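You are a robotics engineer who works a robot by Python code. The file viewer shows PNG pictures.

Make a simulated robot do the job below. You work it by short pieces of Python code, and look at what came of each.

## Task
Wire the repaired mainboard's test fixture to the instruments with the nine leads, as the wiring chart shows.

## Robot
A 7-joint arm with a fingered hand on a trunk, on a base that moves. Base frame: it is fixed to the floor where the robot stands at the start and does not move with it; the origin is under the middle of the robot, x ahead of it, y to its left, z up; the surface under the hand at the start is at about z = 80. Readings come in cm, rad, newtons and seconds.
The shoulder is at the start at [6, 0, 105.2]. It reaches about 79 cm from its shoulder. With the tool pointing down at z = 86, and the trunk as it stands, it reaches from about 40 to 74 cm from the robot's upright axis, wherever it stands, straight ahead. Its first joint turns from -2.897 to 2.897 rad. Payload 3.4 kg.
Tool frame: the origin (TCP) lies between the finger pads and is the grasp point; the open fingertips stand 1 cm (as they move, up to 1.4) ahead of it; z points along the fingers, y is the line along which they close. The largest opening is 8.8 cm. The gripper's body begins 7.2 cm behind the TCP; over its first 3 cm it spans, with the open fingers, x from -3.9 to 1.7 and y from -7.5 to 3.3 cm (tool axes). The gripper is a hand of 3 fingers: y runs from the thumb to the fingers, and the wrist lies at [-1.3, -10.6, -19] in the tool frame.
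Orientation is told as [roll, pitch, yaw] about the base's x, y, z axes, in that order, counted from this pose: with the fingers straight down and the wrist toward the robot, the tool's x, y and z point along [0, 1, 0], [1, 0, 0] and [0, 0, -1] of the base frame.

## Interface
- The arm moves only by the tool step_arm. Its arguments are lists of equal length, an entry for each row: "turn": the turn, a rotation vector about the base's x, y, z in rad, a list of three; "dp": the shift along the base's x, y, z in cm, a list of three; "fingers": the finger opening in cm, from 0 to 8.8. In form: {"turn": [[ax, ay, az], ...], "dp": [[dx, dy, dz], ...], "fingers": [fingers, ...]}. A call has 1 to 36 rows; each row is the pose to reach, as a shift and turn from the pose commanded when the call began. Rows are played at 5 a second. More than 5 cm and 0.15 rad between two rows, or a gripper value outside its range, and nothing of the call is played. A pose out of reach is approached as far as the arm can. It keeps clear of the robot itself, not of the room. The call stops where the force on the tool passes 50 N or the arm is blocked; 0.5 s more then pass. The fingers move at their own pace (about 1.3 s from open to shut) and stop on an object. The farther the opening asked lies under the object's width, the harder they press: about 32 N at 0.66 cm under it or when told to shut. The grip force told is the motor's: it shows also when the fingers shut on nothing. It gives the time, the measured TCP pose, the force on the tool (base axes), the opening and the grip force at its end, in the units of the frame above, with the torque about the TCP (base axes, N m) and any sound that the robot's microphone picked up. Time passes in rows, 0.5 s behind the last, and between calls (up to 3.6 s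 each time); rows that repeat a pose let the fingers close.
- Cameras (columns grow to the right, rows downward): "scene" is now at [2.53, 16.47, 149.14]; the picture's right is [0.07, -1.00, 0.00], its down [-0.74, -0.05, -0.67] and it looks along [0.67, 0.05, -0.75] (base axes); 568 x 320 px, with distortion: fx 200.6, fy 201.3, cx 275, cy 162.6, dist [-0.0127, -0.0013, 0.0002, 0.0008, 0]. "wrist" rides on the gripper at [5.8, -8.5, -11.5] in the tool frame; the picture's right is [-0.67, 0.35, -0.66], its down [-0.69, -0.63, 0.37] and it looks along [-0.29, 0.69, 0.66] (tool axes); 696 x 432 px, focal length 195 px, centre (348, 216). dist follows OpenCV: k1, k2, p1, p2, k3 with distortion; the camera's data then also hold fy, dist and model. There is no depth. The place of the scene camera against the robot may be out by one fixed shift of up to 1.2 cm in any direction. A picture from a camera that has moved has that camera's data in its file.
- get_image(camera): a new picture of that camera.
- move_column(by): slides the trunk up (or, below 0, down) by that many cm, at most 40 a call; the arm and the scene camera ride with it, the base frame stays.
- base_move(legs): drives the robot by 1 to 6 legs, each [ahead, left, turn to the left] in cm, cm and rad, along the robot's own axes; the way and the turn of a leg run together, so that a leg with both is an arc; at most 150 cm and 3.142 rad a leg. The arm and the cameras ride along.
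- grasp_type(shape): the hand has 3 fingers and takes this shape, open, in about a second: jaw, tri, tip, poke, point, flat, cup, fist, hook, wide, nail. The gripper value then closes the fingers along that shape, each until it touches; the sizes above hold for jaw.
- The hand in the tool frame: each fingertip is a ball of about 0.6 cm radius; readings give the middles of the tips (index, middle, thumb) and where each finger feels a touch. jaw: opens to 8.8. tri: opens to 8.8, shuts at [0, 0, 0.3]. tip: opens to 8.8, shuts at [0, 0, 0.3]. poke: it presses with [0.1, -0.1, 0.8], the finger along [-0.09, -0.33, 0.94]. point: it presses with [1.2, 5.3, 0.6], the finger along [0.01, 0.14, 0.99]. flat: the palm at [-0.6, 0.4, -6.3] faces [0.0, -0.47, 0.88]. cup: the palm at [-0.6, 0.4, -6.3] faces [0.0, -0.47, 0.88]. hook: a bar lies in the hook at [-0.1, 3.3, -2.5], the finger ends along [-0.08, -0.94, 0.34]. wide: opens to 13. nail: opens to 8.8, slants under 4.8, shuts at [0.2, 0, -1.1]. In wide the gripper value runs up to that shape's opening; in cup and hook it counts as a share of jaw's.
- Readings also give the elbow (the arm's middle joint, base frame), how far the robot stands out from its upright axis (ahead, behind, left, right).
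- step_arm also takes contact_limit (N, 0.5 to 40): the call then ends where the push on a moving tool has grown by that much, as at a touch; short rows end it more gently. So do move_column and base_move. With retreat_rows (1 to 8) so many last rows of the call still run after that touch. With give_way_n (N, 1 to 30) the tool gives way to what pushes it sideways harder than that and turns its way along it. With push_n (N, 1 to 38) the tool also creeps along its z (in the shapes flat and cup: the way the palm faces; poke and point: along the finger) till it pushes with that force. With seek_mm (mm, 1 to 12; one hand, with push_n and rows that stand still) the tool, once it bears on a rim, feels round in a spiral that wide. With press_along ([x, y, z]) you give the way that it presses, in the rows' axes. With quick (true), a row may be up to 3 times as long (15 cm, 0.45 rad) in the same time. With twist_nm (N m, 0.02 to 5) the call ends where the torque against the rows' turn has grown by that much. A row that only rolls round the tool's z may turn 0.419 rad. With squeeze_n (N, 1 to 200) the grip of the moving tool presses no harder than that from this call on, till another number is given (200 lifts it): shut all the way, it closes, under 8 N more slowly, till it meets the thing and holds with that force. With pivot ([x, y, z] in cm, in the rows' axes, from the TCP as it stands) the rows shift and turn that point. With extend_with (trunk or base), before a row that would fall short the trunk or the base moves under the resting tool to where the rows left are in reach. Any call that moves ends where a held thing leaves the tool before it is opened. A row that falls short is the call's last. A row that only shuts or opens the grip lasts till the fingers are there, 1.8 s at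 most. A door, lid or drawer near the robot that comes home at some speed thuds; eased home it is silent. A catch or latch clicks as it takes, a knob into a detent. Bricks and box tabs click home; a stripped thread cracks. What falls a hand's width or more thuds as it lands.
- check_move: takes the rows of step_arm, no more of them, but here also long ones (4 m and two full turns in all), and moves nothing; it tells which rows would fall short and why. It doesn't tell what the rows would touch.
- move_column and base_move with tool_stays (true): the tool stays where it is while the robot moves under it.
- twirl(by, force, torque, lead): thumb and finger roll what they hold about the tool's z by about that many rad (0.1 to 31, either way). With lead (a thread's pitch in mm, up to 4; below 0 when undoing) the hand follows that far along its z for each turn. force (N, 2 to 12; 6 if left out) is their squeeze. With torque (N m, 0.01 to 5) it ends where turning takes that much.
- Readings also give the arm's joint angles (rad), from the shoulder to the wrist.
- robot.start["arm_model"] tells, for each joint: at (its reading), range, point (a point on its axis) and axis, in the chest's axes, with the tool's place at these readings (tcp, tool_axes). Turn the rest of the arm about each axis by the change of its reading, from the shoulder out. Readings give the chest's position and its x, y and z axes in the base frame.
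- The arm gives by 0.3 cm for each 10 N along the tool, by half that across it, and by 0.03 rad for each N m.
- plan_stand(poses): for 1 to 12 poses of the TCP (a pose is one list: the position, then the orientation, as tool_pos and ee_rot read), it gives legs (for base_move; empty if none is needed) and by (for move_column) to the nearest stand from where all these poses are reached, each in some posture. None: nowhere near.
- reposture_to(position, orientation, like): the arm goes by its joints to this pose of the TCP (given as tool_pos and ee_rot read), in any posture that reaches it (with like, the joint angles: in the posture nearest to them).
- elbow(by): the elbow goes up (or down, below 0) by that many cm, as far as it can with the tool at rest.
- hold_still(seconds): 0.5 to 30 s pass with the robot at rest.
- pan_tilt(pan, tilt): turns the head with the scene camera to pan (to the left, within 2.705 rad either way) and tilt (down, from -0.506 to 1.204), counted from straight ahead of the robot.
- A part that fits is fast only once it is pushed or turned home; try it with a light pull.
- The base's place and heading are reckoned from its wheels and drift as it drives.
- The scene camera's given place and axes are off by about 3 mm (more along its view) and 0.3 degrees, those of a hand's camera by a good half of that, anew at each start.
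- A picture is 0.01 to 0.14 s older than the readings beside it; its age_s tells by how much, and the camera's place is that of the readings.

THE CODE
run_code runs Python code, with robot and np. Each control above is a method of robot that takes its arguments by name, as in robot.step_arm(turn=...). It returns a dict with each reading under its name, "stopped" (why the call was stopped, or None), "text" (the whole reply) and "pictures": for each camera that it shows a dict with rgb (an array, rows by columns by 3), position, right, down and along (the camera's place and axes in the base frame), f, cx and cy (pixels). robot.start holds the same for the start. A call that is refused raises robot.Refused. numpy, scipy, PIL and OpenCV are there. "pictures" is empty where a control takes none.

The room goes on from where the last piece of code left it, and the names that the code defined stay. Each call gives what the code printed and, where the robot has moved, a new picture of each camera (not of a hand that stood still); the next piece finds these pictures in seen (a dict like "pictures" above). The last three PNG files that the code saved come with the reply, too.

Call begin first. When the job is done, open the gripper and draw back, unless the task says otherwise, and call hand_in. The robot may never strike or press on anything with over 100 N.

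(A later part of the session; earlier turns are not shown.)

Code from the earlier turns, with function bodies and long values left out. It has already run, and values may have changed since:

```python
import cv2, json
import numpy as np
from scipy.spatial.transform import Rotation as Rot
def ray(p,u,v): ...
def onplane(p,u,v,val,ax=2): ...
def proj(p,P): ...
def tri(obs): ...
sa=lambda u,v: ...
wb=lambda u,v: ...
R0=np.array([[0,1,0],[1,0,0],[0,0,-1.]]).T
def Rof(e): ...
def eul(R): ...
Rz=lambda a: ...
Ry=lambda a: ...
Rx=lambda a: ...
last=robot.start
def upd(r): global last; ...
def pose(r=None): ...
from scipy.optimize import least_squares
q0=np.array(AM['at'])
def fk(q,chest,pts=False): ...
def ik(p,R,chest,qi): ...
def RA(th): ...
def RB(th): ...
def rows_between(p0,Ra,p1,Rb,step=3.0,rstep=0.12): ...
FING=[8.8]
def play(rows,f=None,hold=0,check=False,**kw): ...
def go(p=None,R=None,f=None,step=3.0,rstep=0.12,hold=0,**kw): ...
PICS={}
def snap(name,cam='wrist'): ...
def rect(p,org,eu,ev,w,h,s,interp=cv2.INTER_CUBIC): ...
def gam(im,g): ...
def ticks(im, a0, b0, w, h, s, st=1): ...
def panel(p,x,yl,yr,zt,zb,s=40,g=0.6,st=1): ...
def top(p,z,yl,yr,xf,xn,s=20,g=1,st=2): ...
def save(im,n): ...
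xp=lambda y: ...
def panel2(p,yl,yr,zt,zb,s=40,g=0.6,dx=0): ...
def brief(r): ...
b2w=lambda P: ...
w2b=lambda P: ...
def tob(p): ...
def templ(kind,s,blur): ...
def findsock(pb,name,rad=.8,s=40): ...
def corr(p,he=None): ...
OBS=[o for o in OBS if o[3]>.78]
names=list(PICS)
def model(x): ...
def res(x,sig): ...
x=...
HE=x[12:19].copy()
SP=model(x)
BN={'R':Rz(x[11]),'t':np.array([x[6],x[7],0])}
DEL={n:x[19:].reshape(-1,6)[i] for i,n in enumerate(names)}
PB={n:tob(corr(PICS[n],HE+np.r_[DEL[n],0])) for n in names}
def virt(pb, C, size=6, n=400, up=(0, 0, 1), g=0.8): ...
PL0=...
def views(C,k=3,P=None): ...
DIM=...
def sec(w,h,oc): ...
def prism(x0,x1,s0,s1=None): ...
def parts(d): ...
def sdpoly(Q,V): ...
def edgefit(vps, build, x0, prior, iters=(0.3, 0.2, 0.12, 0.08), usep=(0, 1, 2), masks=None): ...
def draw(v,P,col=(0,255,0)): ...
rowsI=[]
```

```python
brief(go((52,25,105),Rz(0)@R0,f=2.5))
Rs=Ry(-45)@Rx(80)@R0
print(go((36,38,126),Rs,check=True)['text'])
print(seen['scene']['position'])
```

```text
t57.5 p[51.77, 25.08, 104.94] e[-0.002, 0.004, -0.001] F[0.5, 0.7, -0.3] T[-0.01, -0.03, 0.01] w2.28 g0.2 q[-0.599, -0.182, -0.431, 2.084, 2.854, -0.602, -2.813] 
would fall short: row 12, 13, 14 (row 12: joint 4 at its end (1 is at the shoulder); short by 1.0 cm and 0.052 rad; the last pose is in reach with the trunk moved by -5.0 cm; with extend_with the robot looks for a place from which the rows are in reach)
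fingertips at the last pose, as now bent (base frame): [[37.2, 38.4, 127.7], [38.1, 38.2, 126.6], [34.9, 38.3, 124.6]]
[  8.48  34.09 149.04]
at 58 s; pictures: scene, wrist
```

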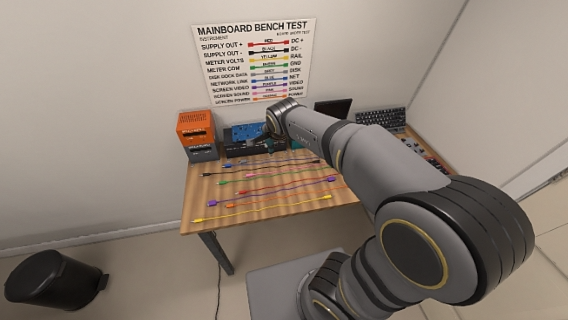

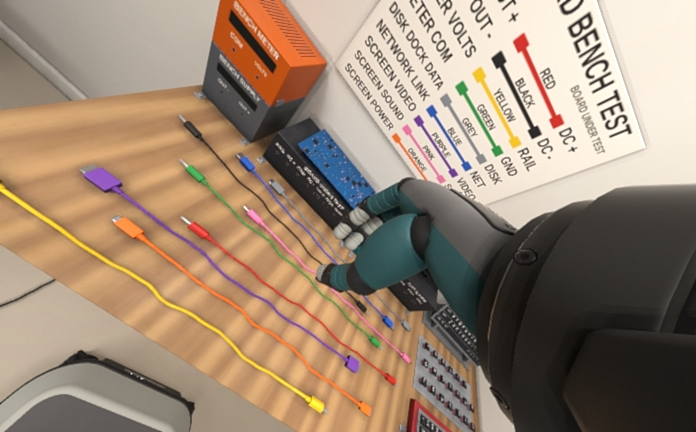

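```python
brief(go((48,22,116),Rz(0)@R0))
def repost(p,R,like):
    r=upd(robot.reposture_to(position=list(map(float,p)),orientation=eul(R).tolist(),like=list(map(float,like))));brief(r);return r
repost((46,20,116),R0,q0)
r=go((38,39,125),Rs,hold=2);brief(r)
def handview(nm):
    p=snap(nm,'scene');tp,tR=pose()
    return ticks(rect(p,tp+tR@[0,10,3],-tR[:,1],-tR[:,2],24,20,28),10,3,24,20,28,2)
ims=[handview('h0')]
for sh in('nail',):
    r=upd(robot.grasp_type(shape=sh));r=go(f=1.5,hold=6);print(sh,r['fingertips'],r['gripper_width']);ims.append(handview('h_'+sh))
save(np.hstack(ims),'a.png')
ims=[]
for sh in('tip','jaw'):
    r=upd(robot.grasp_type(shape=sh));r=go(f=1.5,hold=6);print(sh,r['fingertips'],r['gripper_width']);ims.append(handview('h_'+sh))
save(np.hstack(ims),'b.png')
```

```text
t59.8 p[48.19, 22.17, 115.95] e[0.001, 0.0, 0.001] F[0.1, 0.2, 0.4] T[0.02, -0.01, 0.0] w2.28 g0.1 q[-0.956, -0.469, -0.648, 1.885, 2.63, -1.033, -2.747] 
t63.2 p[46.08, 19.88, 115.93] e[0.002, -0.002, 0.003] F[0.3, -0.5, -0.9] T[-0.01, 0.05, 0.0] w2.28 g0.1 q[0.061, -0.417, -0.003, 1.95, 0.054, 0.963, -0.086] 
t67.1 p[38.77, 37.13, 124.1] e[1.197, -0.709, 0.082] F[-0.1, -0.1, -0.1] T[-0.04, 0.04, 0.0] w2.28 g0.0 q[-1.332, -1.342, -0.796, 2.56, 0.127, 0.024, -0.11] 
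    out of reach, approached as far as the arm can : row 13 (row 13: joint 4 at its end (1 is at the shoulder); short by 0.8 cm and 0.052 rad)
nail [[0.11, 1.37, -0.96], [-0.7, -0.34, -3.94], [0.04, -1.4, -1.16]] 1.53
tip [[0.09, 1.36, 0.26], [-0.81, -0.34, -3.89], [-0.02, -1.38, 0.32]] 1.37
jaw [[0.48, 1.26, 0.48], [-0.9, 1.24, 0.31], [0.0, -1.37, 0.28]] 1.43
at 78 s; pictures: scene, wrist, a.png, b.png
```

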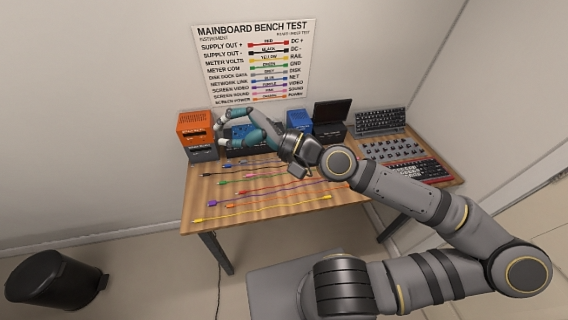

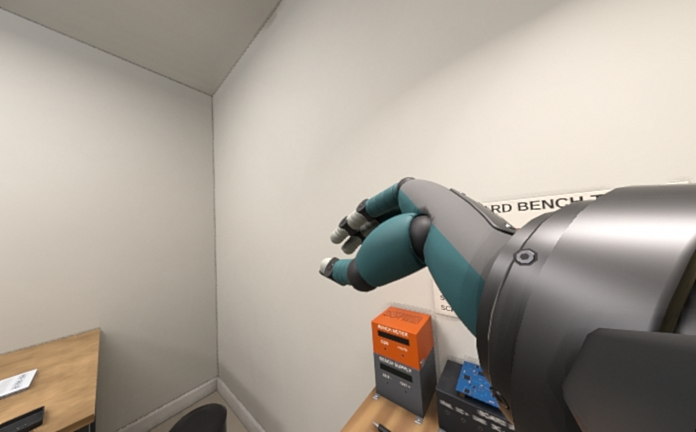

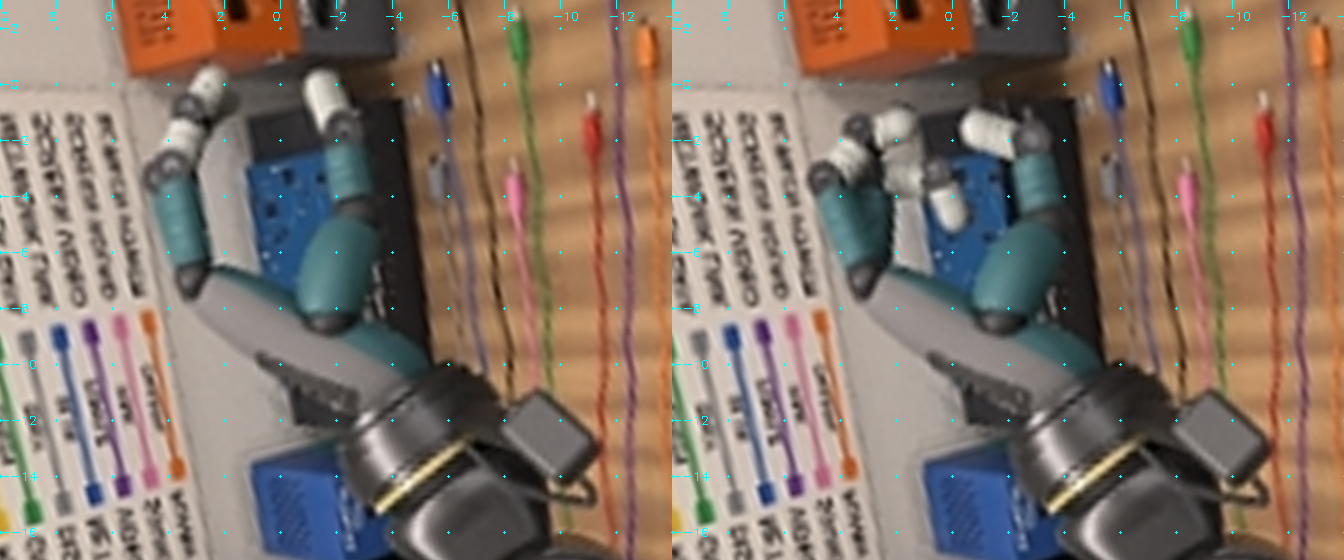

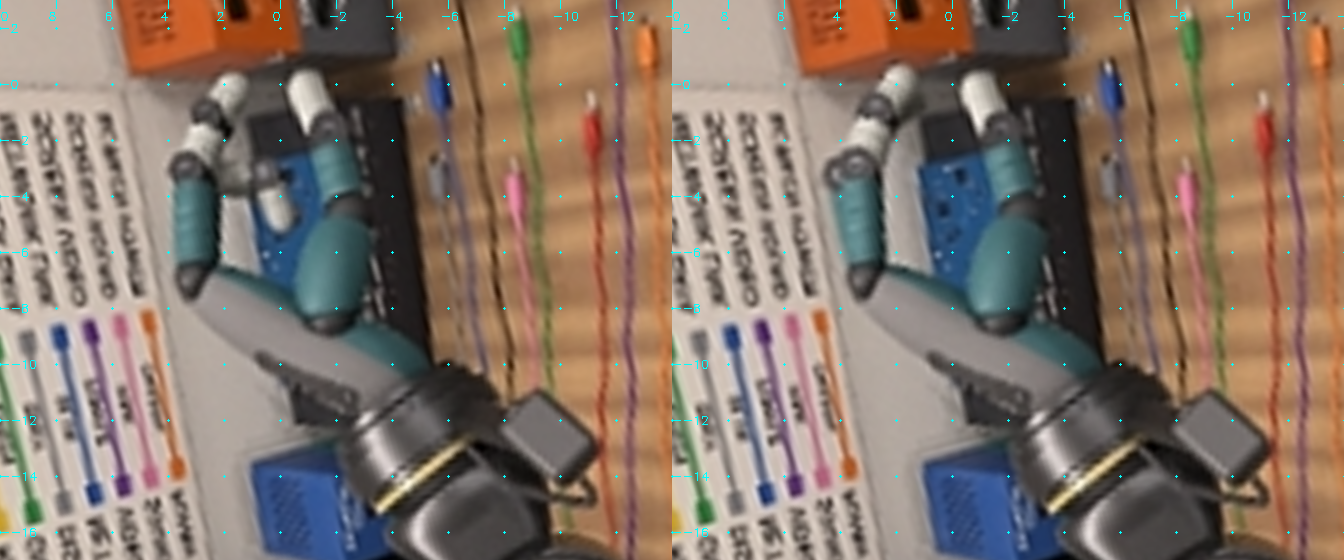

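```python
Ts=[];Rs_=[]
for n in names:
    p=corr(PICS[n]);tp,tR=PICS[n]['tool'];Ts.append(tR.T@(p['position']-tp));Rs_.append(tR.T@np.array([p['right'],p['down'],p['along']]).T)
CT=np.mean(Ts,0);CR=Rot.from_matrix(np.array(Rs_)).mean().as_matrix();print(CT,np.std(Ts,0),CR)
ZT=80.1
for c in DIM: DIM[c]['L']=2.75
for c in('red','black','green','yellow','pink'):DIM[c]['w']=DIM[c]['h']=1.15
DIM['pink']['nl']=1.3;DIM['grey']['w']=1.5
def bpose():
    p,R=pose();return w2b(p),BN['R'].T@R
CMD={'p':None,'R':None}
def cmdpose():
    p,R=pose()
    if CMD['p'] is None or np.linalg.norm(CMD['p']-p)>.45 or Rot.from_matrix(CMD['R']@R.T).magnitude()>.025: CMD['p'],CMD['R']=p,R
    return CMD['p'],CMD['R']
def play(rows,f=None,hold=0,check=False,**kw):
    if f is not None and not check: FING[0]=f
    rows=list(rows)+[rows[-1]]*hold;r=None
    while rows:
        ch,rows=rows[:36],rows[36:];p0,Ra=cmdpose()
        a=dict(turn=[Rot.from_matrix(R@Ra.T).as_rotvec().tolist() for p,R in ch],dp=[(p-p0).tolist() for p,R in ch],fingers=[FING[0]]*len(ch))
        if check: return robot.check_move(**a)
        r=upd(robot.step_arm(**a,**kw));CMD['p'],CMD['R']=ch[-1]
        short=[k for k in r if 'out of reach' in k]
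        if r['stopped'] or short or 'push_n' in kw or 'give_way_n' in kw: CMD['p']=None
        if r['stopped'] or short: print('STOPPED:',r['stopped'],[r[k] for k in short]);break
    return r
def go(p=None,R=None,f=None,step=3.0,rstep=0.12,hold=0,**kw):
    p0,Ra=cmdpose();p=p0 if p is None else np.array(p,float);R=Ra if R is None else R
    return play(rows_between(p0,Ra,p,R,step,rstep),f,hold,**kw)
def gob(p=None,R=None,**kw): return go(None if p is None else b2w(p),None if R is None else BN['R']@R,**kw)
def rel(d,dR=np.eye(3),**kw):
    p0,Ra=cmdpose();return go(p0+BN['R']@np.array(d,float),BN['R']@dR@BN['R'].T@Ra,**kw)
def cam(name=None,refine=True,verbose=True,skip=(),sig=.06):
    p=robot.get_image(camera='wrist')['pictures']['wrist'];p['tool']=pose();pb=tob(corr(p));obs=[]
    if refine:
        for k in SP:
            if k in USED or k in skip:continue
            r=findsock(pb,k,rad=.6 if sig<.2 else 1.3)
            if r and r[1]>.8:obs.append((k,r[0]))
    if obs:
        def f(d):
            q=corr(pb,np.r_[d,0]);return np.r_[np.concatenate([(proj(q,SP[k])[0]-uv)/.15 for k,uv in obs]),d[:3]/sig,d[3:]/(.001 if sig<.2 else .005)]
        s=least_squares(f,np.zeros(6),loss='soft_l1');q=corr(pb,np.r_[s.x,0])
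        if verbose:print('cam fix',q['position']-pb['position'],[k for k,_ in obs],'rms',round(float(np.sqrt(np.mean(s.fun[:-6]**2))*.15),2))
        pb=q
    Rc=np.array([pb['right'],pb['down'],pb['along']]).T;pb['tR']=Rc@CR.T;pb['tp']=pb['position']-pb['tR']@CT;pb['tips']=np.array(last['fingertips'])
    if name:PB[name]=pb
    return pb
USED=set()
def place(P,R,t): return [a@R.T+t for a in P]
def fittable(col,pbs,front,yaw,free=False,iters=(.4,.25,.15,.08)):
    d0=DIM[col];C=np.r_[front[:2],ZT+d0['h']/2]-Rz(yaw)@[1.1,0,0];vps=[virt(p,C,7,330)[1] for p in pbs]
    def build(x):
        d=dict(d0,w=x[4],h=x[4] if d0['oct'] else x[5],nl=x[6]);return place(parts(d),Rz(x[3]),np.r_[x[:2],x[2]+d['h']/2])
    e=.1 if free else .002
    xx,er=edgefit(vps,build,np.r_[front[:2],ZT,yaw,d0['w'],d0['h'],d0['nl']],np.array([1,1,.03,20,e,e,e]),iters=iters)
    print(col,'front',xx[:2],'z',round(xx[2],2),'yaw',round(xx[3],1),'dims',xx[4:],'err',round(er,3))
    return xx,np.hstack([draw(v,build(xx)) for v in vps])
repost((48,28,112),R0,q0);CMD['p']=None
brief(gob((-8,39,92),Rz(90)@RB(7),f=2.4))
brief(gob((-5.5,39.8,86),Rz(90)@RB(7),hold=1));pb=cam('bl1')
C=w2b([*PL0['blueL'],80.9]);print(C,views(C,4))
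xx,im=fittable('blue',[PB[n] for n in views(C,4)],C+[-.2,1.2,0],86,free=True);save(im,'a.png')
C=w2b([*PL0['greyL'],80.9]);xg,im=fittable('grey',[PB[n] for n in views(C,4)],np.array([-3.33,34.57]),88.3,free=True,iters=(.15,.1,.08));save(im,'b.png')
```

```text
[  5.768  -8.679 -11.682] [0.098 0.074 0.105] [[-0.669 -0.686 -0.287]
 [ 0.347 -0.63   0.695]
 [-0.657  0.366  0.659]]
t81.1 p[48.09, 28.0, 112.0] e[-0.001, 0.001, 0.001] F[0.2, -0.4, 0.9] T[0.02, -0.03, -0.02] w1.43 g0.1 q[0.084, -0.337, 0.267, 2.002, -0.038, 0.831, 0.208] 
t84.6 p[66.66, 39.24, 92.21] e[0.12, -0.001, -0.058] F[0.6, 0.3, -1.0] T[0.0, 0.01, -0.01] w2.37 g0.1 q[-0.162, 0.654, 0.267, 1.477, -0.698, 0.466, 0.96] 
t85.9 p[69.03, 39.92, 86.08] e[0.12, 0.001, -0.058] F[-0.6, 0.5, -1.0] T[0.02, 0.01, 0.02] w2.37 g0.0 q[-0.195, 0.866, 0.232, 1.332, -0.792, 0.41, 1.035] 
cam fix [-0.051  0.013  0.022] ['OUT-', 'OUT+', 'VOLTS'] rms 0.09
[-4.319 40.905 80.9  ] ['v1', 'v0', 'bl1', 'v9']
blue front [-4.713 41.663] z 80.11 yaw 86.4 dims [1.364 1.2   1.113] err 0.007
grey front [-3.281 34.545] z 79.94 yaw 89.2 dims [1.331 0.997 0.884] err 0.008
at 86 s; pictures: scene, wrist, a.png, b.png
```

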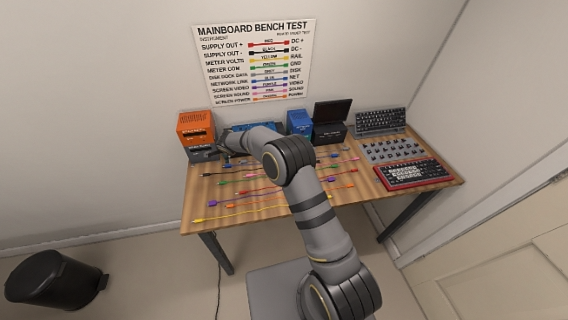

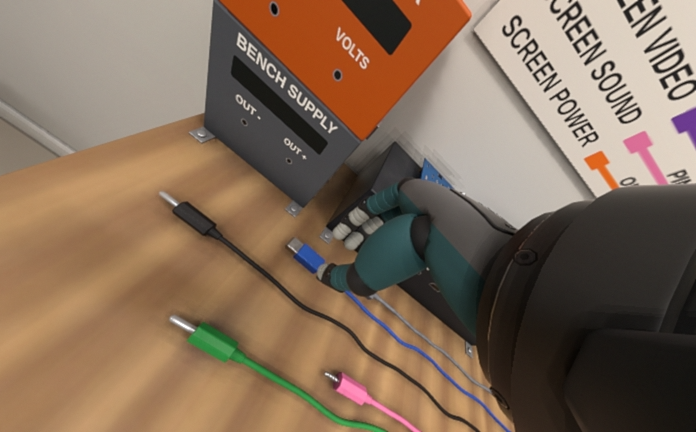

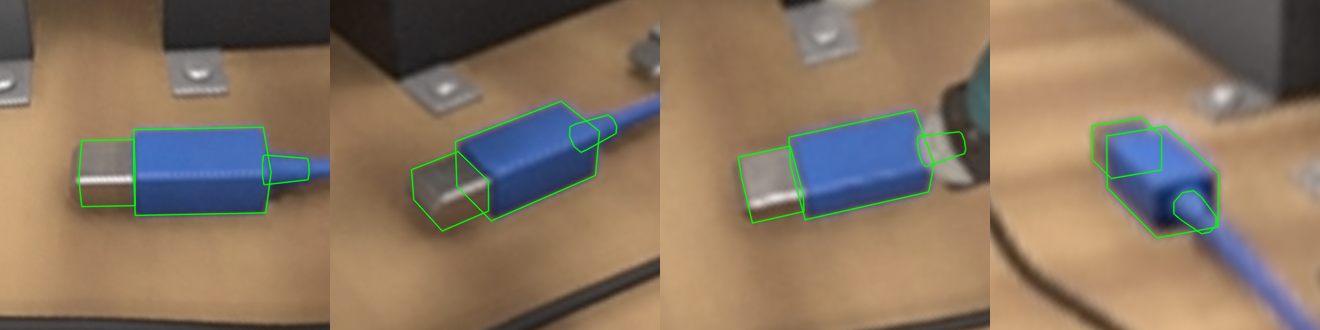

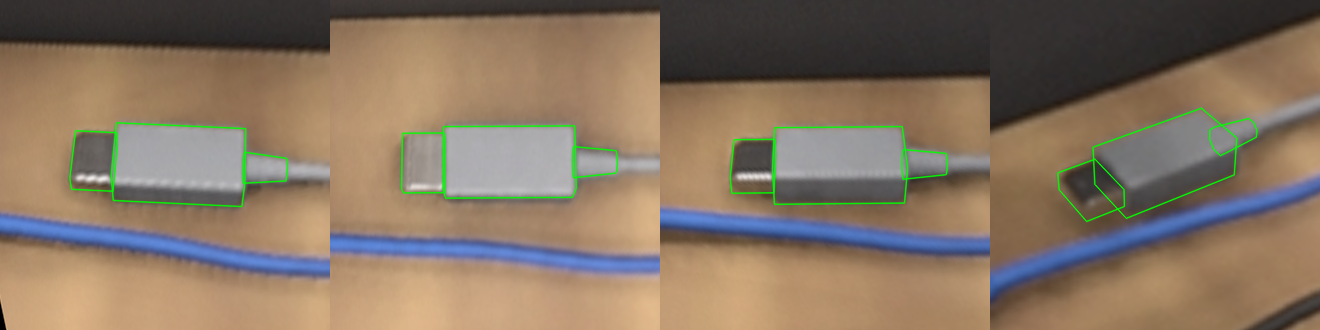

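```python
DIM['blue'].update(w=1.45,h=1.25,nl=1.15);DIM['grey'].update(w=1.5,h=.85,nl=.9)
def grasppose(xx,opt,th,back):
    R=Rz(xx[3])@(RB(th) if opt=='B' else RA(th));p=np.r_[xx[:2],0]-Rz(xx[3])@[back,0,0];return p,R
gp,gR=grasppose(xx,'B',7,1.55)
brief(gob(gp+[0,0,82.6],gR,hold=1));pb=cam('t',verbose=True);print('tool by camera',pb['tp'],'cmd',w2b(cmdpose()[0]))
r=rel([0,0,-1.8],step=.15,contact_limit=2.5);brief(r);print(r['text'])
pb=cam('t2');print(pb['tp']);save(virt(pb,gp+[0,0,81],8,800)[0],'a.png')
```

```text
t86.9 p[69.83, 40.15, 82.73] e[0.125, -0.004, -0.118] F[0.0, -0.3, 0.8] T[0.01, 0.01, -0.01] w2.37 g0.1 q[-0.278, 0.958, 0.133, 1.269, -0.817, 0.377, 1.161] 
cam fix [-0.088  0.037 -0.005] ['OUT-', 'OUT+', 'VOLTS'] rms 0.07
tool by camera [-4.929 40.053 82.737] cmd [-4.81  40.117 82.6  ]
STOPPED: stopped in row 12: the force on the tool changed by as much as was asked; the commanded pose now lies on the row's line, as far along as the tool got []
t90.1 p[69.86, 40.28, 81.21] e[0.125, -0.006, -0.118] F[0.9, 0.5, 1.3] T[-0.01, 0.01, 0.01] w2.36 g0.0 q[-0.3, 0.991, 0.099, 1.262, -0.826, 0.346, 1.192] STOP: stopped in row 12: the force on the tool changed by as much as was asked; the commanded pose now lies on the row's line, as far along as the tool got
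    touch : [None, [-1.3, 1.63, 0.99], None]
    stopped in row 12 : the force on the tool changed by as much as was asked; the commanded pose now lies on the row's line, as far along as the tool got
t: 90.1
tool_pos: [69.86, 40.28, 81.21]
ee_rot: [0.125, -0.006, -0.118]
contact_force: [0.9, 0.5, 1.3]
ft_torque: [-0.01, 0.01, 0.01]
gripper_width: 2.36
gripper_force: 0.0
shape: jaw
fingertips: [[0.45, 1.81, 0.43], [-1.03, 1.76, 0.41], [-0.03, -1.92, 0.24]]
touch: [-, [-1.3, 1.63, 0.99], -]
joint angles: [-0.3, 0.991, 0.099, 1.262, -0.826, 0.346, 1.192]
elbow: [34.6, 27.7, 116.87]
joints allow a turn about the tool's z of: [0.873, -1.396]
trunk travel left (down, up): [-52.6, 6.4]
robot x, y, heading: [5.79, 20.49, -0.01]
stands out: [68.5, 26.5, 27.5, 27.5]
chest position: [6.01, 20.35, 105.23]
chest axes: [[1.0, -0.0049, 0.0], [0.0049, 1.0, -0.0009], [0.0, 0.0009, 1.0]]
head pan, tilt: [-0.25, 0.848]
stopped in row 12: the force on the tool changed by as much as was asked; the commanded pose now lies on the row's line, as far along as the tool got
cam fix [0.015 0.084 0.034] ['OUT-', 'OUT+'] rms 0.03
[-4.966 40.107 81.153]
at 90 s; pictures: scene, wrist, a.png
```

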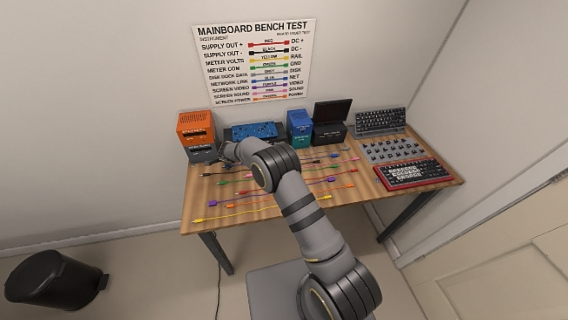

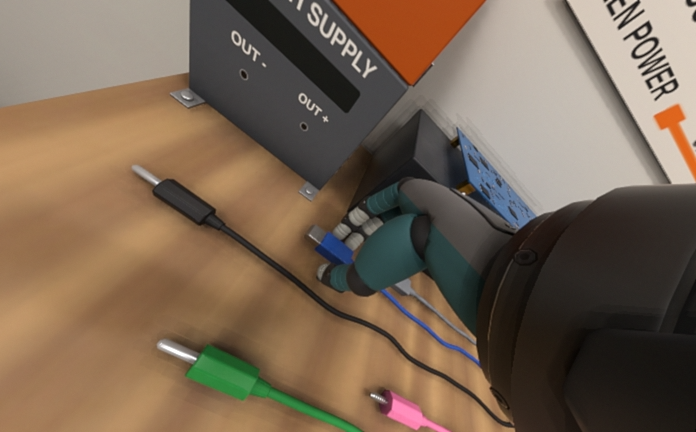

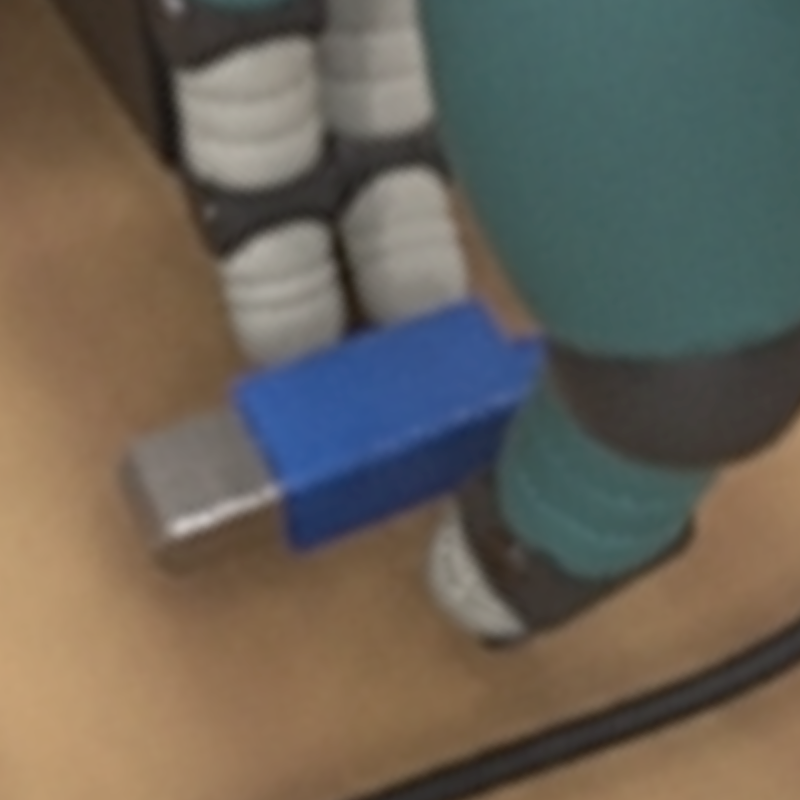

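```python
r=rel([0.08,0,0.03],f=0,hold=5,squeeze_n=25);brief(r);print(r['fingertips'])
pb0=cam('g0')
r=rel([0,0,2.0],step=.6,hold=1);brief(r);print(r['fingertips'])
pb1=cam('g1')
def toolview(pb):
    q=dict(pb);q['position']=CT.copy();q['right'],q['down'],q['along']=CR.T;return q
def fithand(col,pb,t0,Rp0,prior=(.4,.03,.4,4,10,6),iters=(.3,.2,.12,.08),show=500,usep=(0,1,2)):
    # plug pose (t,R) in the tool frame
    tv=toolview(pb);d=DIM[col];v=virt(tv,t0-Rp0@[.8,0,0],7,show,up=(0,0,-1))[1]
    def pr(x): return Rp0@Rot.from_rotvec(np.radians(x[3:6])).as_matrix(),t0+x[:3]
    def build(x): return place(parts(d),*pr(x))
    # hide the thumb
    th=pb['tips'][2];m=np.zeros(v['rgb'].shape[:2],np.uint8);sc=v['f']/14.5
    ch=[(th,.66),(th+[0,-.75,-1.55],.85),(th+[.1,-1.2,-4.2],1.05)]
    for (a,ra),(b,rb) in zip(ch,ch[1:]):
        for t in np.linspace(0,1,12):
            c=a+(b-a)*t;u=proj(v,c)[0];cv2.circle(m,tuple(u.round().astype(int).tolist()),int((ra+(rb-ra)*t)*v['f']/np.linalg.norm(c-CT)+3),1,-1)
    x,er=edgefit([v],build,np.zeros(6),np.array(prior,float),iters=iters,masks=[m>0],usep=usep)
    Rp,t=pr(x);print('in hand: shift',x[:3].round(2),'turn',x[3:].round(1),'front',t.round(2),'err',round(er,3))
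    im=draw(v,build(x));cs,_=cv2.findContours(m,0,1);cv2.drawContours(im,cs,-1,(255,255,0),1)
    for tp in pb['tips']:cv2.circle(im,tuple(proj(v,tp)[0].round().astype(int).tolist()),3,(255,0,0),-1)
    return t,Rp,im
def expect(col,xx,pb,tips):
    t=pb['tR'].T@(np.r_[xx[:2],ZT+DIM[col]['h']/2]-pb['tp']);Rp=pb['tR'].T@Rz(xx[3])
    t[1]=((tips[0][1]+tips[1][1])/2+tips[2][1])/2;return t,Rp
t0,Rp0=expect('blue',xx,PB['t2'],pb1['tips']);print(t0,Rp0)
_,_,i0=fithand('blue',pb0,t0,Rp0);ht,hR,i1=fithand('blue',pb1,t0,Rp0);save(np.hstack([i0,i1]),'a.png')
```

```text
t92.3 p[69.97, 40.28, 81.22] e[0.125, -0.006, -0.118] F[-0.7, 0.1, 1.1] T[0.01, 0.02, 0.0] w0.78 g24.9 q[-0.297, 0.997, 0.105, 1.253, -0.824, 0.349, 1.189] 
    mean force : [-0.25, -0.09, 0.44]
    touch : [[0.38, 0.58, 0.3], [-0.99, 0.62, 0.28], [0.02, -0.94, 0.16]]
[[0.4, 0.94, 0.3], [-1.0, 0.82, 0.22], [-0.04, -1.13, 0.2]]
cam fix [-0.036  0.091  0.052] ['OUT-', 'OUT+'] rms 0.03
t93.8 p[69.94, 40.23, 83.2] e[0.125, -0.006, -0.118] F[0.6, -0.8, -0.2] T[-0.01, 0.0, -0.01] w0.77 g25.0 q[-0.278, 0.951, 0.134, 1.269, -0.805, 0.382, 1.148] 
    touch : [[0.39, 0.56, 0.32], [-0.96, 0.61, 0.3], [0.07, -0.96, 0.13]]
[[0.4, 0.94, 0.3], [-1.0, 0.82, 0.22], [-0.04, -1.13, 0.2]]
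cam fix [-0.013 -0.088  0.04 ] ['OUT-', 'OUT+', 'VOLTS'] rms 0.05
[ 1.504 -0.125  0.62 ] [[ 0.992  0.003  0.124]
 [ 0.002 -1.     0.005]
 [ 0.124 -0.005 -0.992]]
in hand: shift [-0.12  0.01  0.11] turn [-10.6   4.8  -4. ] front [ 1.38 -0.11  0.73] err 0.009
in hand: shift [-0.13  0.02  0.13] turn [-9.9  4.8 -4. ] front [ 1.37 -0.1   0.75] err 0.009
at 94 s; pictures: scene, wrist, a.png
```

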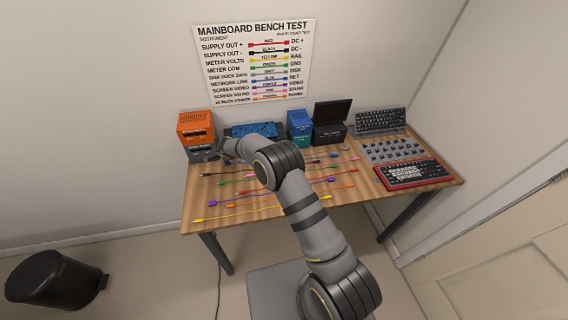

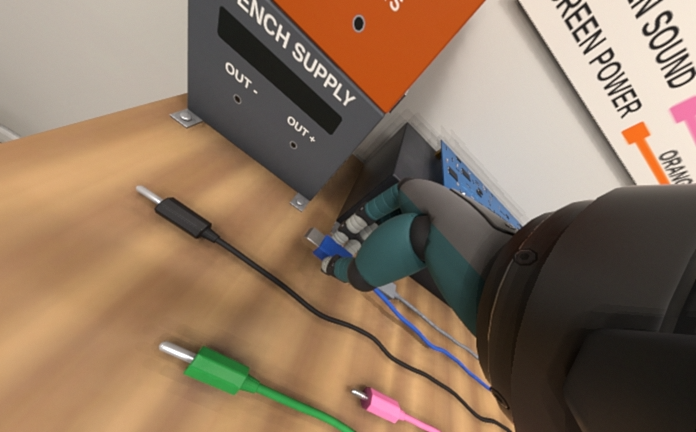

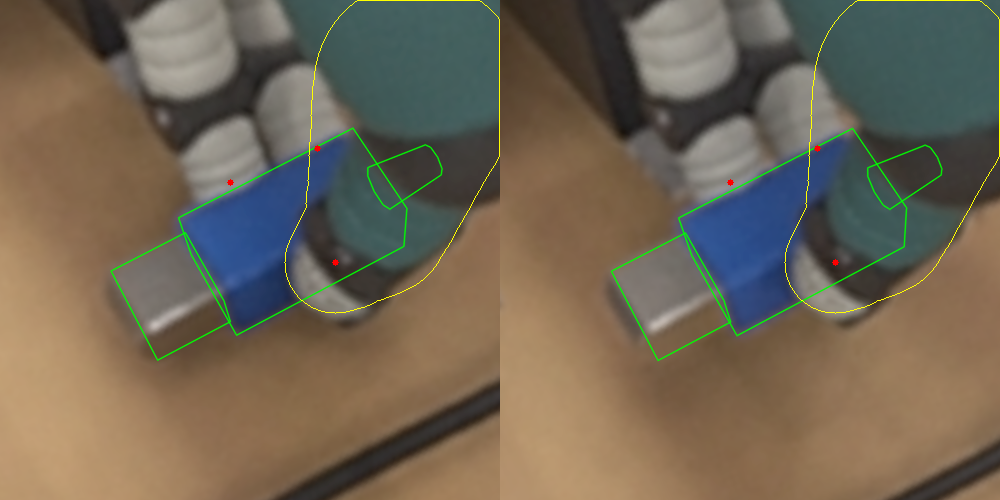

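```python
from scipy.spatial import ConvexHull
def inside_hit(C,P,hull):
    # is the segment C->P blocked by the convex hull (before reaching P)?
    A=hull[:,:3];b=hull[:,3];D=P-C;den=D@A.T;num=-(A@C+b+.01)[None,:]
    with np.errstate(divide='ignore',invalid='ignore'):t=num/den
    tin=np.where(den<0,t,-np.inf).max(1);tout=np.where(den>0,t,np.inf).min(1)
    return (tin<tout)&(tin<1-1e-4)
def model_edges(d,C):
    # C: camera in the plug frame. returns points, tangents, weights of visible edge samples
    Ps=parts(d);H=[ConvexHull(a).equations for a in Ps];pts=[];tg=[];wt=[]
    for pi,a in enumerate(Ps):
        n=len(a)//2;cen=a.mean(0)
        faces=[list(range(n)),list(range(n,2*n))]+[[i,(i+1)%n,n+(i+1)%n,n+i] for i in range(n)];E={}
        for f in faces:
            N=np.cross(a[f[1]]-a[f[0]],a[f[2]]-a[f[1]]);N/=np.linalg.norm(N);N*=np.sign(N@(a[f[0]]-cen));vd=C-a[f[0]];vis=N@vd/np.linalg.norm(vd)
            for i,j in zip(f,f[1:]+f[:1]):E.setdefault((min(i,j),max(i,j)),[]).append((vis,N))
        for (i,j),fs in E.items():
            nv=sum(v>0 for v,_ in fs)
            if nv==0:continue
            if nv==2 and (abs(fs[0][1]@fs[1][1])>.3 or pi>0 or min(v for v,_ in fs)<.2):continue
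            l=np.linalg.norm(a[j]-a[i]);k=max(1,int(l/.07))
            for t in (np.arange(k)+.5)/k:
                if l>.6 and min(t,1-t)*l<.08:continue
                pts.append(a[i]+(a[j]-a[i])*t);tg.append((a[j]-a[i])/l);wt.append((1 if nv==1 else .7)*(1,.6,.6)[pi])
    pts=np.array(pts);tg=np.array(tg);wt=np.array(wt);ok=np.ones(len(pts),bool)
    for h in H:ok&=~inside_hit(C,pts,h)
    return pts[ok],tg[ok],wt[ok]
def thumbmask(v,tips,extra=0):
    th=tips[2];m=np.zeros(v['rgb'].shape[:2],np.uint8)
    ch=[(th+[0,0,.1],.56),(th+[0,-.8,-1.4],.78),(th+[0,-1.2,-4.2],1.0)]
    for (a,ra),(b,rb) in zip(ch,ch[1:]):
        for t in np.linspace(0,1,12):
            c=a+(b-a)*t;u=proj(v,c)[0];cv2.circle(m,tuple(u.round().astype(int).tolist()),int((ra+(rb-ra)*t+extra)*v['f']/np.linalg.norm(c-CT)+3),1,-1)
    return m
def posefit(v,d,t0,Rp0,prior,mask=None,iters=(.3,.2,.14,.1,.07),extra=None,x=None):
    lab=cv2.GaussianBlur(cv2.cvtColor(v['rgb'],cv2.COLOR_RGB2LAB).astype(np.float32),(0,0),1.2)*np.array([.7,1.4,1.4],np.float32)
    pr=lambda x:(Rp0@Rot.from_rotvec(np.radians(x[3:6])).as_matrix(),t0+Rp0@x[:3]);x=np.zeros(6) if x is None else x;prior=np.array(prior,float);n=lab.shape[0]
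    for rad in iters:
        R,t=pr(x);P,T,w=model_edges(d,R.T@(v['position']-t));uv=proj(v,P@R.T+t);tg=proj(v,(P+.01*T)@R.T+t)-uv;tg/=np.linalg.norm(tg,axis=1)[:,None];nr=np.c_[tg[:,1],-tg[:,0]]
        if mask is not None:
            ok=mask[np.clip(uv[:,1].astype(int),0,n-1),np.clip(uv[:,0].astype(int),0,n-1)]==0;P,w,uv,nr,tg=P[ok],w[ok],uv[ok],nr[ok],tg[ok]
        sc=v['f']/np.linalg.norm(t-v['position']);hw=int(.05*sc*2);ts=np.arange(-int(rad*sc*2)-hw,int(rad*sc*2)+hw+1)*.5;c=0
        for o in(-.06,0,.06):
            G=(uv[:,None]+o*sc*tg[:,None]+ts[None,:,None]*nr[:,None]).astype(np.float32);c=c+cv2.remap(lab,G[...,0],G[...,1],cv2.INTER_LINEAR,borderMode=cv2.BORDER_REPLICATE)/3
        g=np.linalg.norm(c[:,2*hw:]-c[:,:-2*hw],axis=2);tt=ts[hw:-hw];k=(g*np.exp(-.5*(tt/(rad*sc))**2)).argmax(1);gm=g[np.arange(len(k)),k]
        ok=(gm>3)&(k>0)&(k<len(tt)-1);Q=(uv+tt[k][:,None]*nr)[ok];P,nr=P[ok],nr[ok];w=(w*np.minimum(gm/12,1))[ok]
        def f(x):
            R,t=pr(x);e=((proj(v,P@R.T+t)-Q)*nr).sum(1)/sc/.035
            e=np.sign(e)*np.sqrt(np.log1p(e*e))*w*.7
            return np.r_[e,x/prior,extra(R,t) if extra else []]
        s=least_squares(f,x,x_scale=prior,max_nfev=20);x=s.x
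    R,t=pr(x);P,T,_=model_edges(d,R.T@(v['position']-t));im=v['rgb'].copy()
    for u in proj(v,P@R.T+t):cv2.circle(im,tuple((u*16).round().astype(int).tolist()),12,(0,255,0),-1,cv2.LINE_AA,4)
    return x,R,t,im,float(np.mean(s.fun[:len(Q)]**2))
def touches(n=1):
    return last.get('touch')
def fithand(col,pb,t0,Rp0,prior=(.3,.1,.2,6,8,4),show=500,touch=None,**kw):
    tv=toolview(pb);d=DIM[col];v=virt(tv,t0-Rp0@[.8,0,0],6.5,show,up=(0,0,-1),g=.7)[1];m=thumbmask(v,pb['tips']);ex=None
    if touch and all(a is not None for a in touch):
        tc=np.array(touch,float)
        def ex(R,t):
            y=((tc-t)@R)[:,1];return np.r_[(y[0]-y[1])/.045,((y[0]+y[1])/2+y[2])/2/.04]
    x,Rp,t,im,er=posefit(v,d,t0,Rp0,prior,m,extra=ex,**kw)
    print('in hand: shift',x[:3].round(2),'roll,pitch,yaw',x[3:].round(1),'front',t.round(2),'err',round(er,3))
    cs,_=cv2.findContours(m,0,1);cv2.drawContours(im,cs,-1,(255,255,0),1)
    return t,Rp,im
tch=last['touch'];print(type(tch))
_,_,i0=fithand('blue',pb0,t0,Rp0,touch=tch);ht,hR,i1=fithand('blue',pb1,t0,Rp0,touch=tch)
t2=PB['t2']['tR'].T@(np.r_[xx[:2],ZT+DIM['blue']['h']/2]-PB['t2']['tp']);print(t2);_,_,i2=fithand('blue',PB['t2'],t2,Rp0,prior=(.3,.05,.2,6,8,1))
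save(np.hstack([i0,i1,i2]),'a.png')
```

```text
<class 'list'>
in hand: shift [-0.1  -0.02 -0.13] roll,pitch,yaw [-4.7 -0.1 -1.2] front [ 1.39 -0.1   0.74] err 0.05
in hand: shift [-0.11 -0.02 -0.17] roll,pitch,yaw [-7.7  1.  -1.1] front [ 1.38 -0.1   0.77] err 0.04
[1.504 0.156 0.62 ]
in hand: shift [-0.06 -0.08 -0.13] roll,pitch,yaw [-4.3 -0.3  0.4] front [1.43 0.24 0.74] err 0.046
at 94 s; pictures: a.png
```

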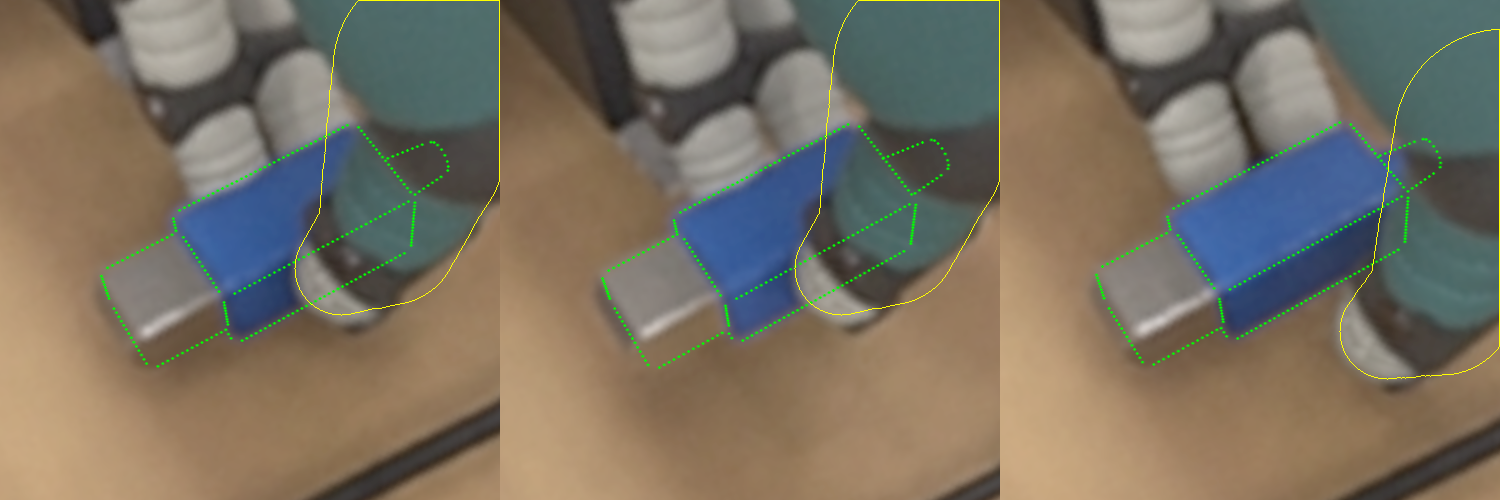

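```python
H={'col':'blue','t':np.array([1.41,-0.14,0.68]),'R':Rp0@Rot.from_euler('xyz',[-1.5,0.4,-1.2],degrees=True).as_matrix()}
def toolfor(front,Rpl=np.eye(3)):
    R=Rpl@H['R'].T;return np.array(front,float)-R@H['t'],R
def plugnow(pb):
    return pb['tp']+pb['tR']@H['t'],Rot.from_matrix(pb['tR']@H['R']).as_euler('xyz',degrees=True)
def scenecrop(n='c.png',box=(150,90,400,240),k=5):
    p=robot.get_image(camera='scene')['pictures']['scene'];x0,y0,x1,y1=box
    save(cv2.resize(p['rgb'][y0:y1,x0:x1],None,fx=k,fy=k,interpolation=cv2.INTER_CUBIC),n)
brief(gob(*toolfor([-6,39,86.5],Rz(75)),step=1.5))
brief(gob(*toolfor([-8,27,87],Rz(45)),step=1.5,rstep=.08))
brief(gob(*toolfor(SP['NET']+[-8,0,0]),step=1.5,rstep=.08,hold=2))
pb=cam('n1');print(plugnow(pb),SP['NET'])
_,_,im=fithand('blue',pb,H['t'],H['R'],touch=last['touch']);save(im,'a.png');scenecrop()
```

```text
t95.1 p[68.39, 37.66, 86.9] e[0.129, 0.021, -0.299] F[0.5, 0.6, -0.1] T[0.0, 0.04, -0.02] w0.78 g24.5 q[-0.298, 0.805, 0.086, 1.379, -0.75, 0.487, 1.269] 
    touch : [[0.36, 0.55, 0.28], [-0.95, 0.61, 0.27], [-0.16, -0.94, 0.23]]
t97.6 p[65.11, 26.25, 87.42] e[0.13, 0.027, -0.825] F[-0.1, 0.1, -0.7] T[0.0, -0.02, 0.01] w0.79 g24.9 q[-0.384, 0.672, -0.173, 1.604, -0.73, 0.588, 1.695] 
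    touch : [[0.36, 0.6, 0.31], [-0.93, 0.65, 0.34], [-0.11, -0.93, 0.15]]
t100.1 p[64.04, 17.69, 84.88] e[0.13, 0.028, -1.607] F[0.7, 0.0, -1.5] T[-0.01, 0.03, 0.02] w0.79 g24.7 q[-0.332, 0.883, -0.26, 1.337, -0.513, 1.012, 2.103] 
    mean force : [-0.34, -0.03, -0.01]
    touch : [[0.4, 0.61, 0.28], [-0.99, 0.68, 0.26], [-0.09, -0.87, 0.11]]
cam fix [ 0.088 -0.046  0.042] ['DISK', 'SOUND'] rms 0.03
(array([-8.097, 17.435, 84.376]), array([ 0.353,  0.083, -0.04 ])) [ 0.    17.4   84.551]
in hand: shift [-0.08 -0.09 -0.19] roll,pitch,yaw [-8.1  0.9  1.3] front [ 1.31 -0.05  0.86] err 0.041
at 100 s; pictures: scene, wrist, a.png, c.png
```

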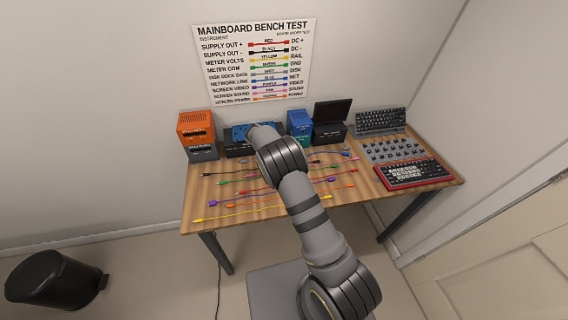

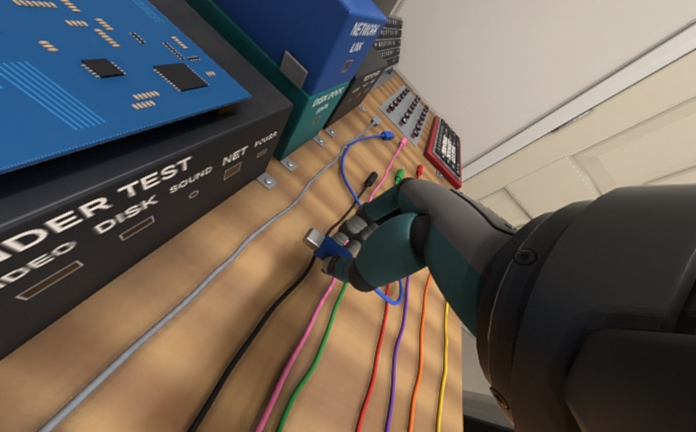

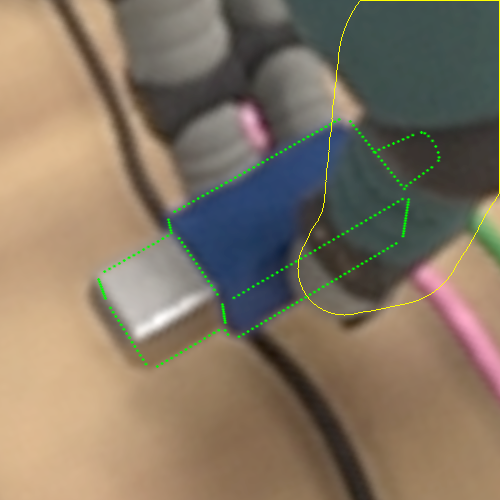

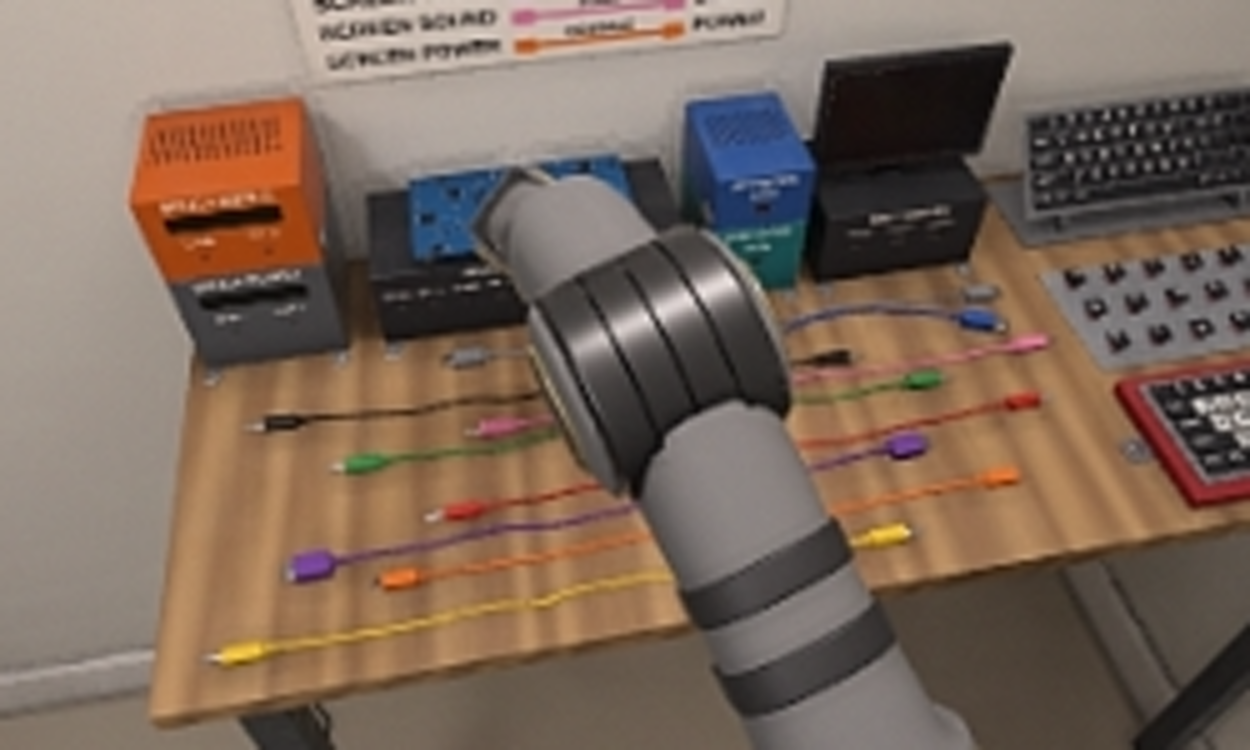

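```python
def approach(sock,gap,pb,**kw):
    f,e=plugnow(pb);d=SP[sock]+[-DIM[H['col']]['nl']-gap,0,0]-f;print('move',d)
    return rel(d,step=kw.pop('step',1.0),hold=kw.pop('hold',1),**kw)
brief(approach('NET',2.0,pb));pb=cam('n2');print(plugnow(pb))
brief(rel([1.5,0,0],step=.5,hold=1,contact_limit=5));pb=cam('n3');print(plugnow(pb))
save(np.hstack([virt(PB[n],SP['NET']+[-1.5,0,0],8,600,up=(1,0,0),g=.6)[0] for n in('n2','n3')]),'a.png')
```

```text
move [ 4.947 -0.035  0.176]
t101.8 p[69.01, 17.15, 84.99] e[0.13, 0.028, -1.606] F[0.4, 0.0, -0.4] T[0.04, 0.0, -0.01] w0.79 g24.8 q[-0.25, 1.089, -0.232, 0.946, -0.466, 1.157, 1.986] 
    touch : [[0.43, 0.58, 0.3], [-0.96, 0.68, 0.41], [-0.08, -0.86, 0.24]]
(array([-3.012, 17.316, 84.438]), array([ 0.385,  0.06 , -0.043]))
t103.1 p[70.38, 17.21, 85.19] e[0.132, 0.027, -1.605] F[0.3, -0.3, -0.3] T[0.03, 0.01, 0.03] w0.74 g24.7 q[-0.223, 1.175, -0.223, 0.78, -0.454, 1.223, 1.946] 
    touch : [[0.39, 0.54, 0.29], [-0.86, 0.68, 0.33], [-0.23, -0.84, 0.24]]
(array([-1.716, 17.499, 84.642]), array([0.433, 0.077, 0.012]))
at 103 s; pictures: scene, wrist, a.png
```

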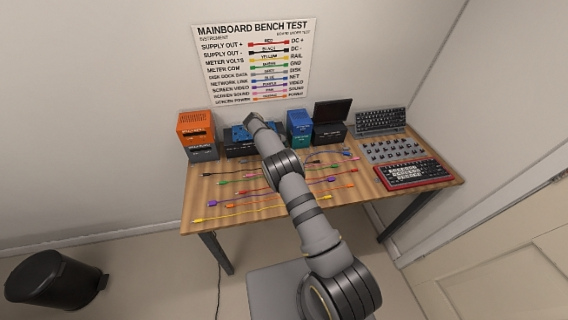

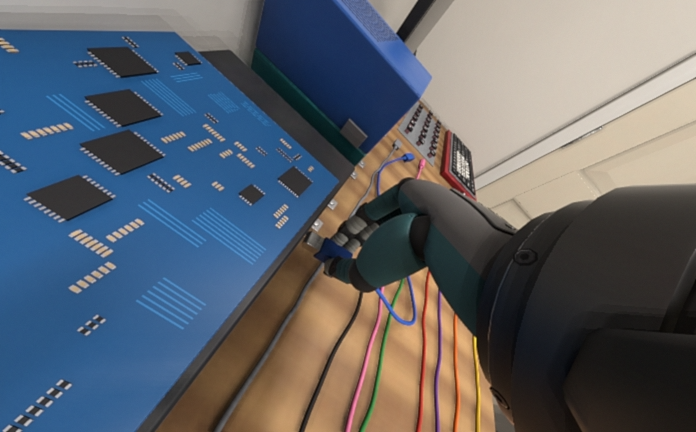

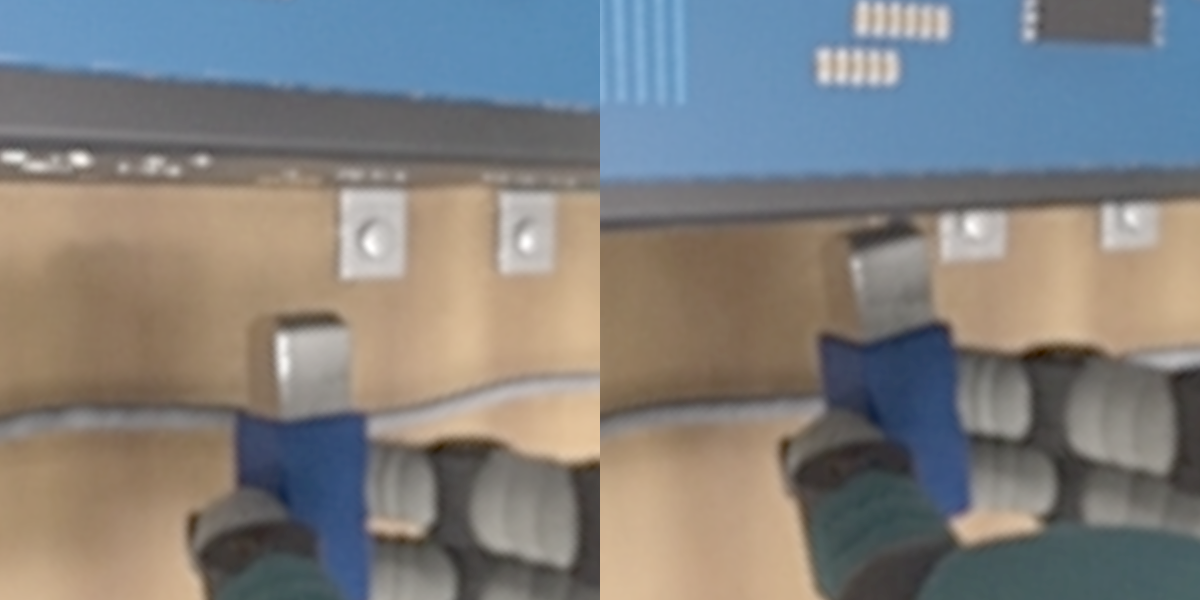

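```python
for n in('g1','n1','n2','n3'):print(n,PB[n]['tips'].tolist())
r=upd(robot.hold_still(seconds=3));brief(r);print(r['fingertips']);pb=cam('n4')
ims=[fithand('blue',PB[n],H['t'],H['R'],prior=(.3,.03,.2,4,8,8),show=440)[2] for n in('n2','n3','n4')];save(np.hstack(ims),'a.png')
```

```text
g1 [[0.4, 0.94, 0.3], [-1.0, 0.82, 0.22], [-0.04, -1.13, 0.2]]
n1 [[0.4, 0.94, 0.3], [-1.04, 1.06, 0.31], [-0.09, -1.27, 0.12]]
n2 [[0.4, 0.94, 0.3], [-1.04, 1.06, 0.31], [-0.09, -1.27, 0.12]]
n3 [[0.41, 0.84, 0.28], [-0.9, 0.93, 0.3], [-0.28, -1.24, 0.2]]
t106.1 p[70.39, 17.21, 85.18] e[0.13, 0.025, -1.607] F[0.0, -0.3, -0.7] T[0.01, 0.02, -0.04] w0.76 g24.8 q[-0.225, 1.175, -0.223, 0.782, -0.454, 1.222, 1.948] 
    mean force : [0.11, 0.0, 0.07]
    touch : [[0.57, 0.42, 0.33], [-1.0, 0.59, 0.31], [-0.01, -0.99, 0.24]]
[[0.63, 0.77, 0.28], [-0.94, 0.91, 0.25], [0.0, -1.29, 0.21]]
in hand: shift [-0.05 -0.01 -0.06] roll,pitch,yaw [-9.6  1.4  0. ] front [ 1.36 -0.13  0.73] err 0.029
in hand: shift [-0.23  0.   -0.34] roll,pitch,yaw [-3.9  2.6  5.5] front [ 1.14 -0.14  0.98] err 0.039
in hand: shift [-0.01 -0.01 -0.17] roll,pitch,yaw [-7.6  2.6 -0. ] front [ 1.37 -0.13  0.84] err 0.04
at 106 s; pictures: scene, wrist, a.png
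```

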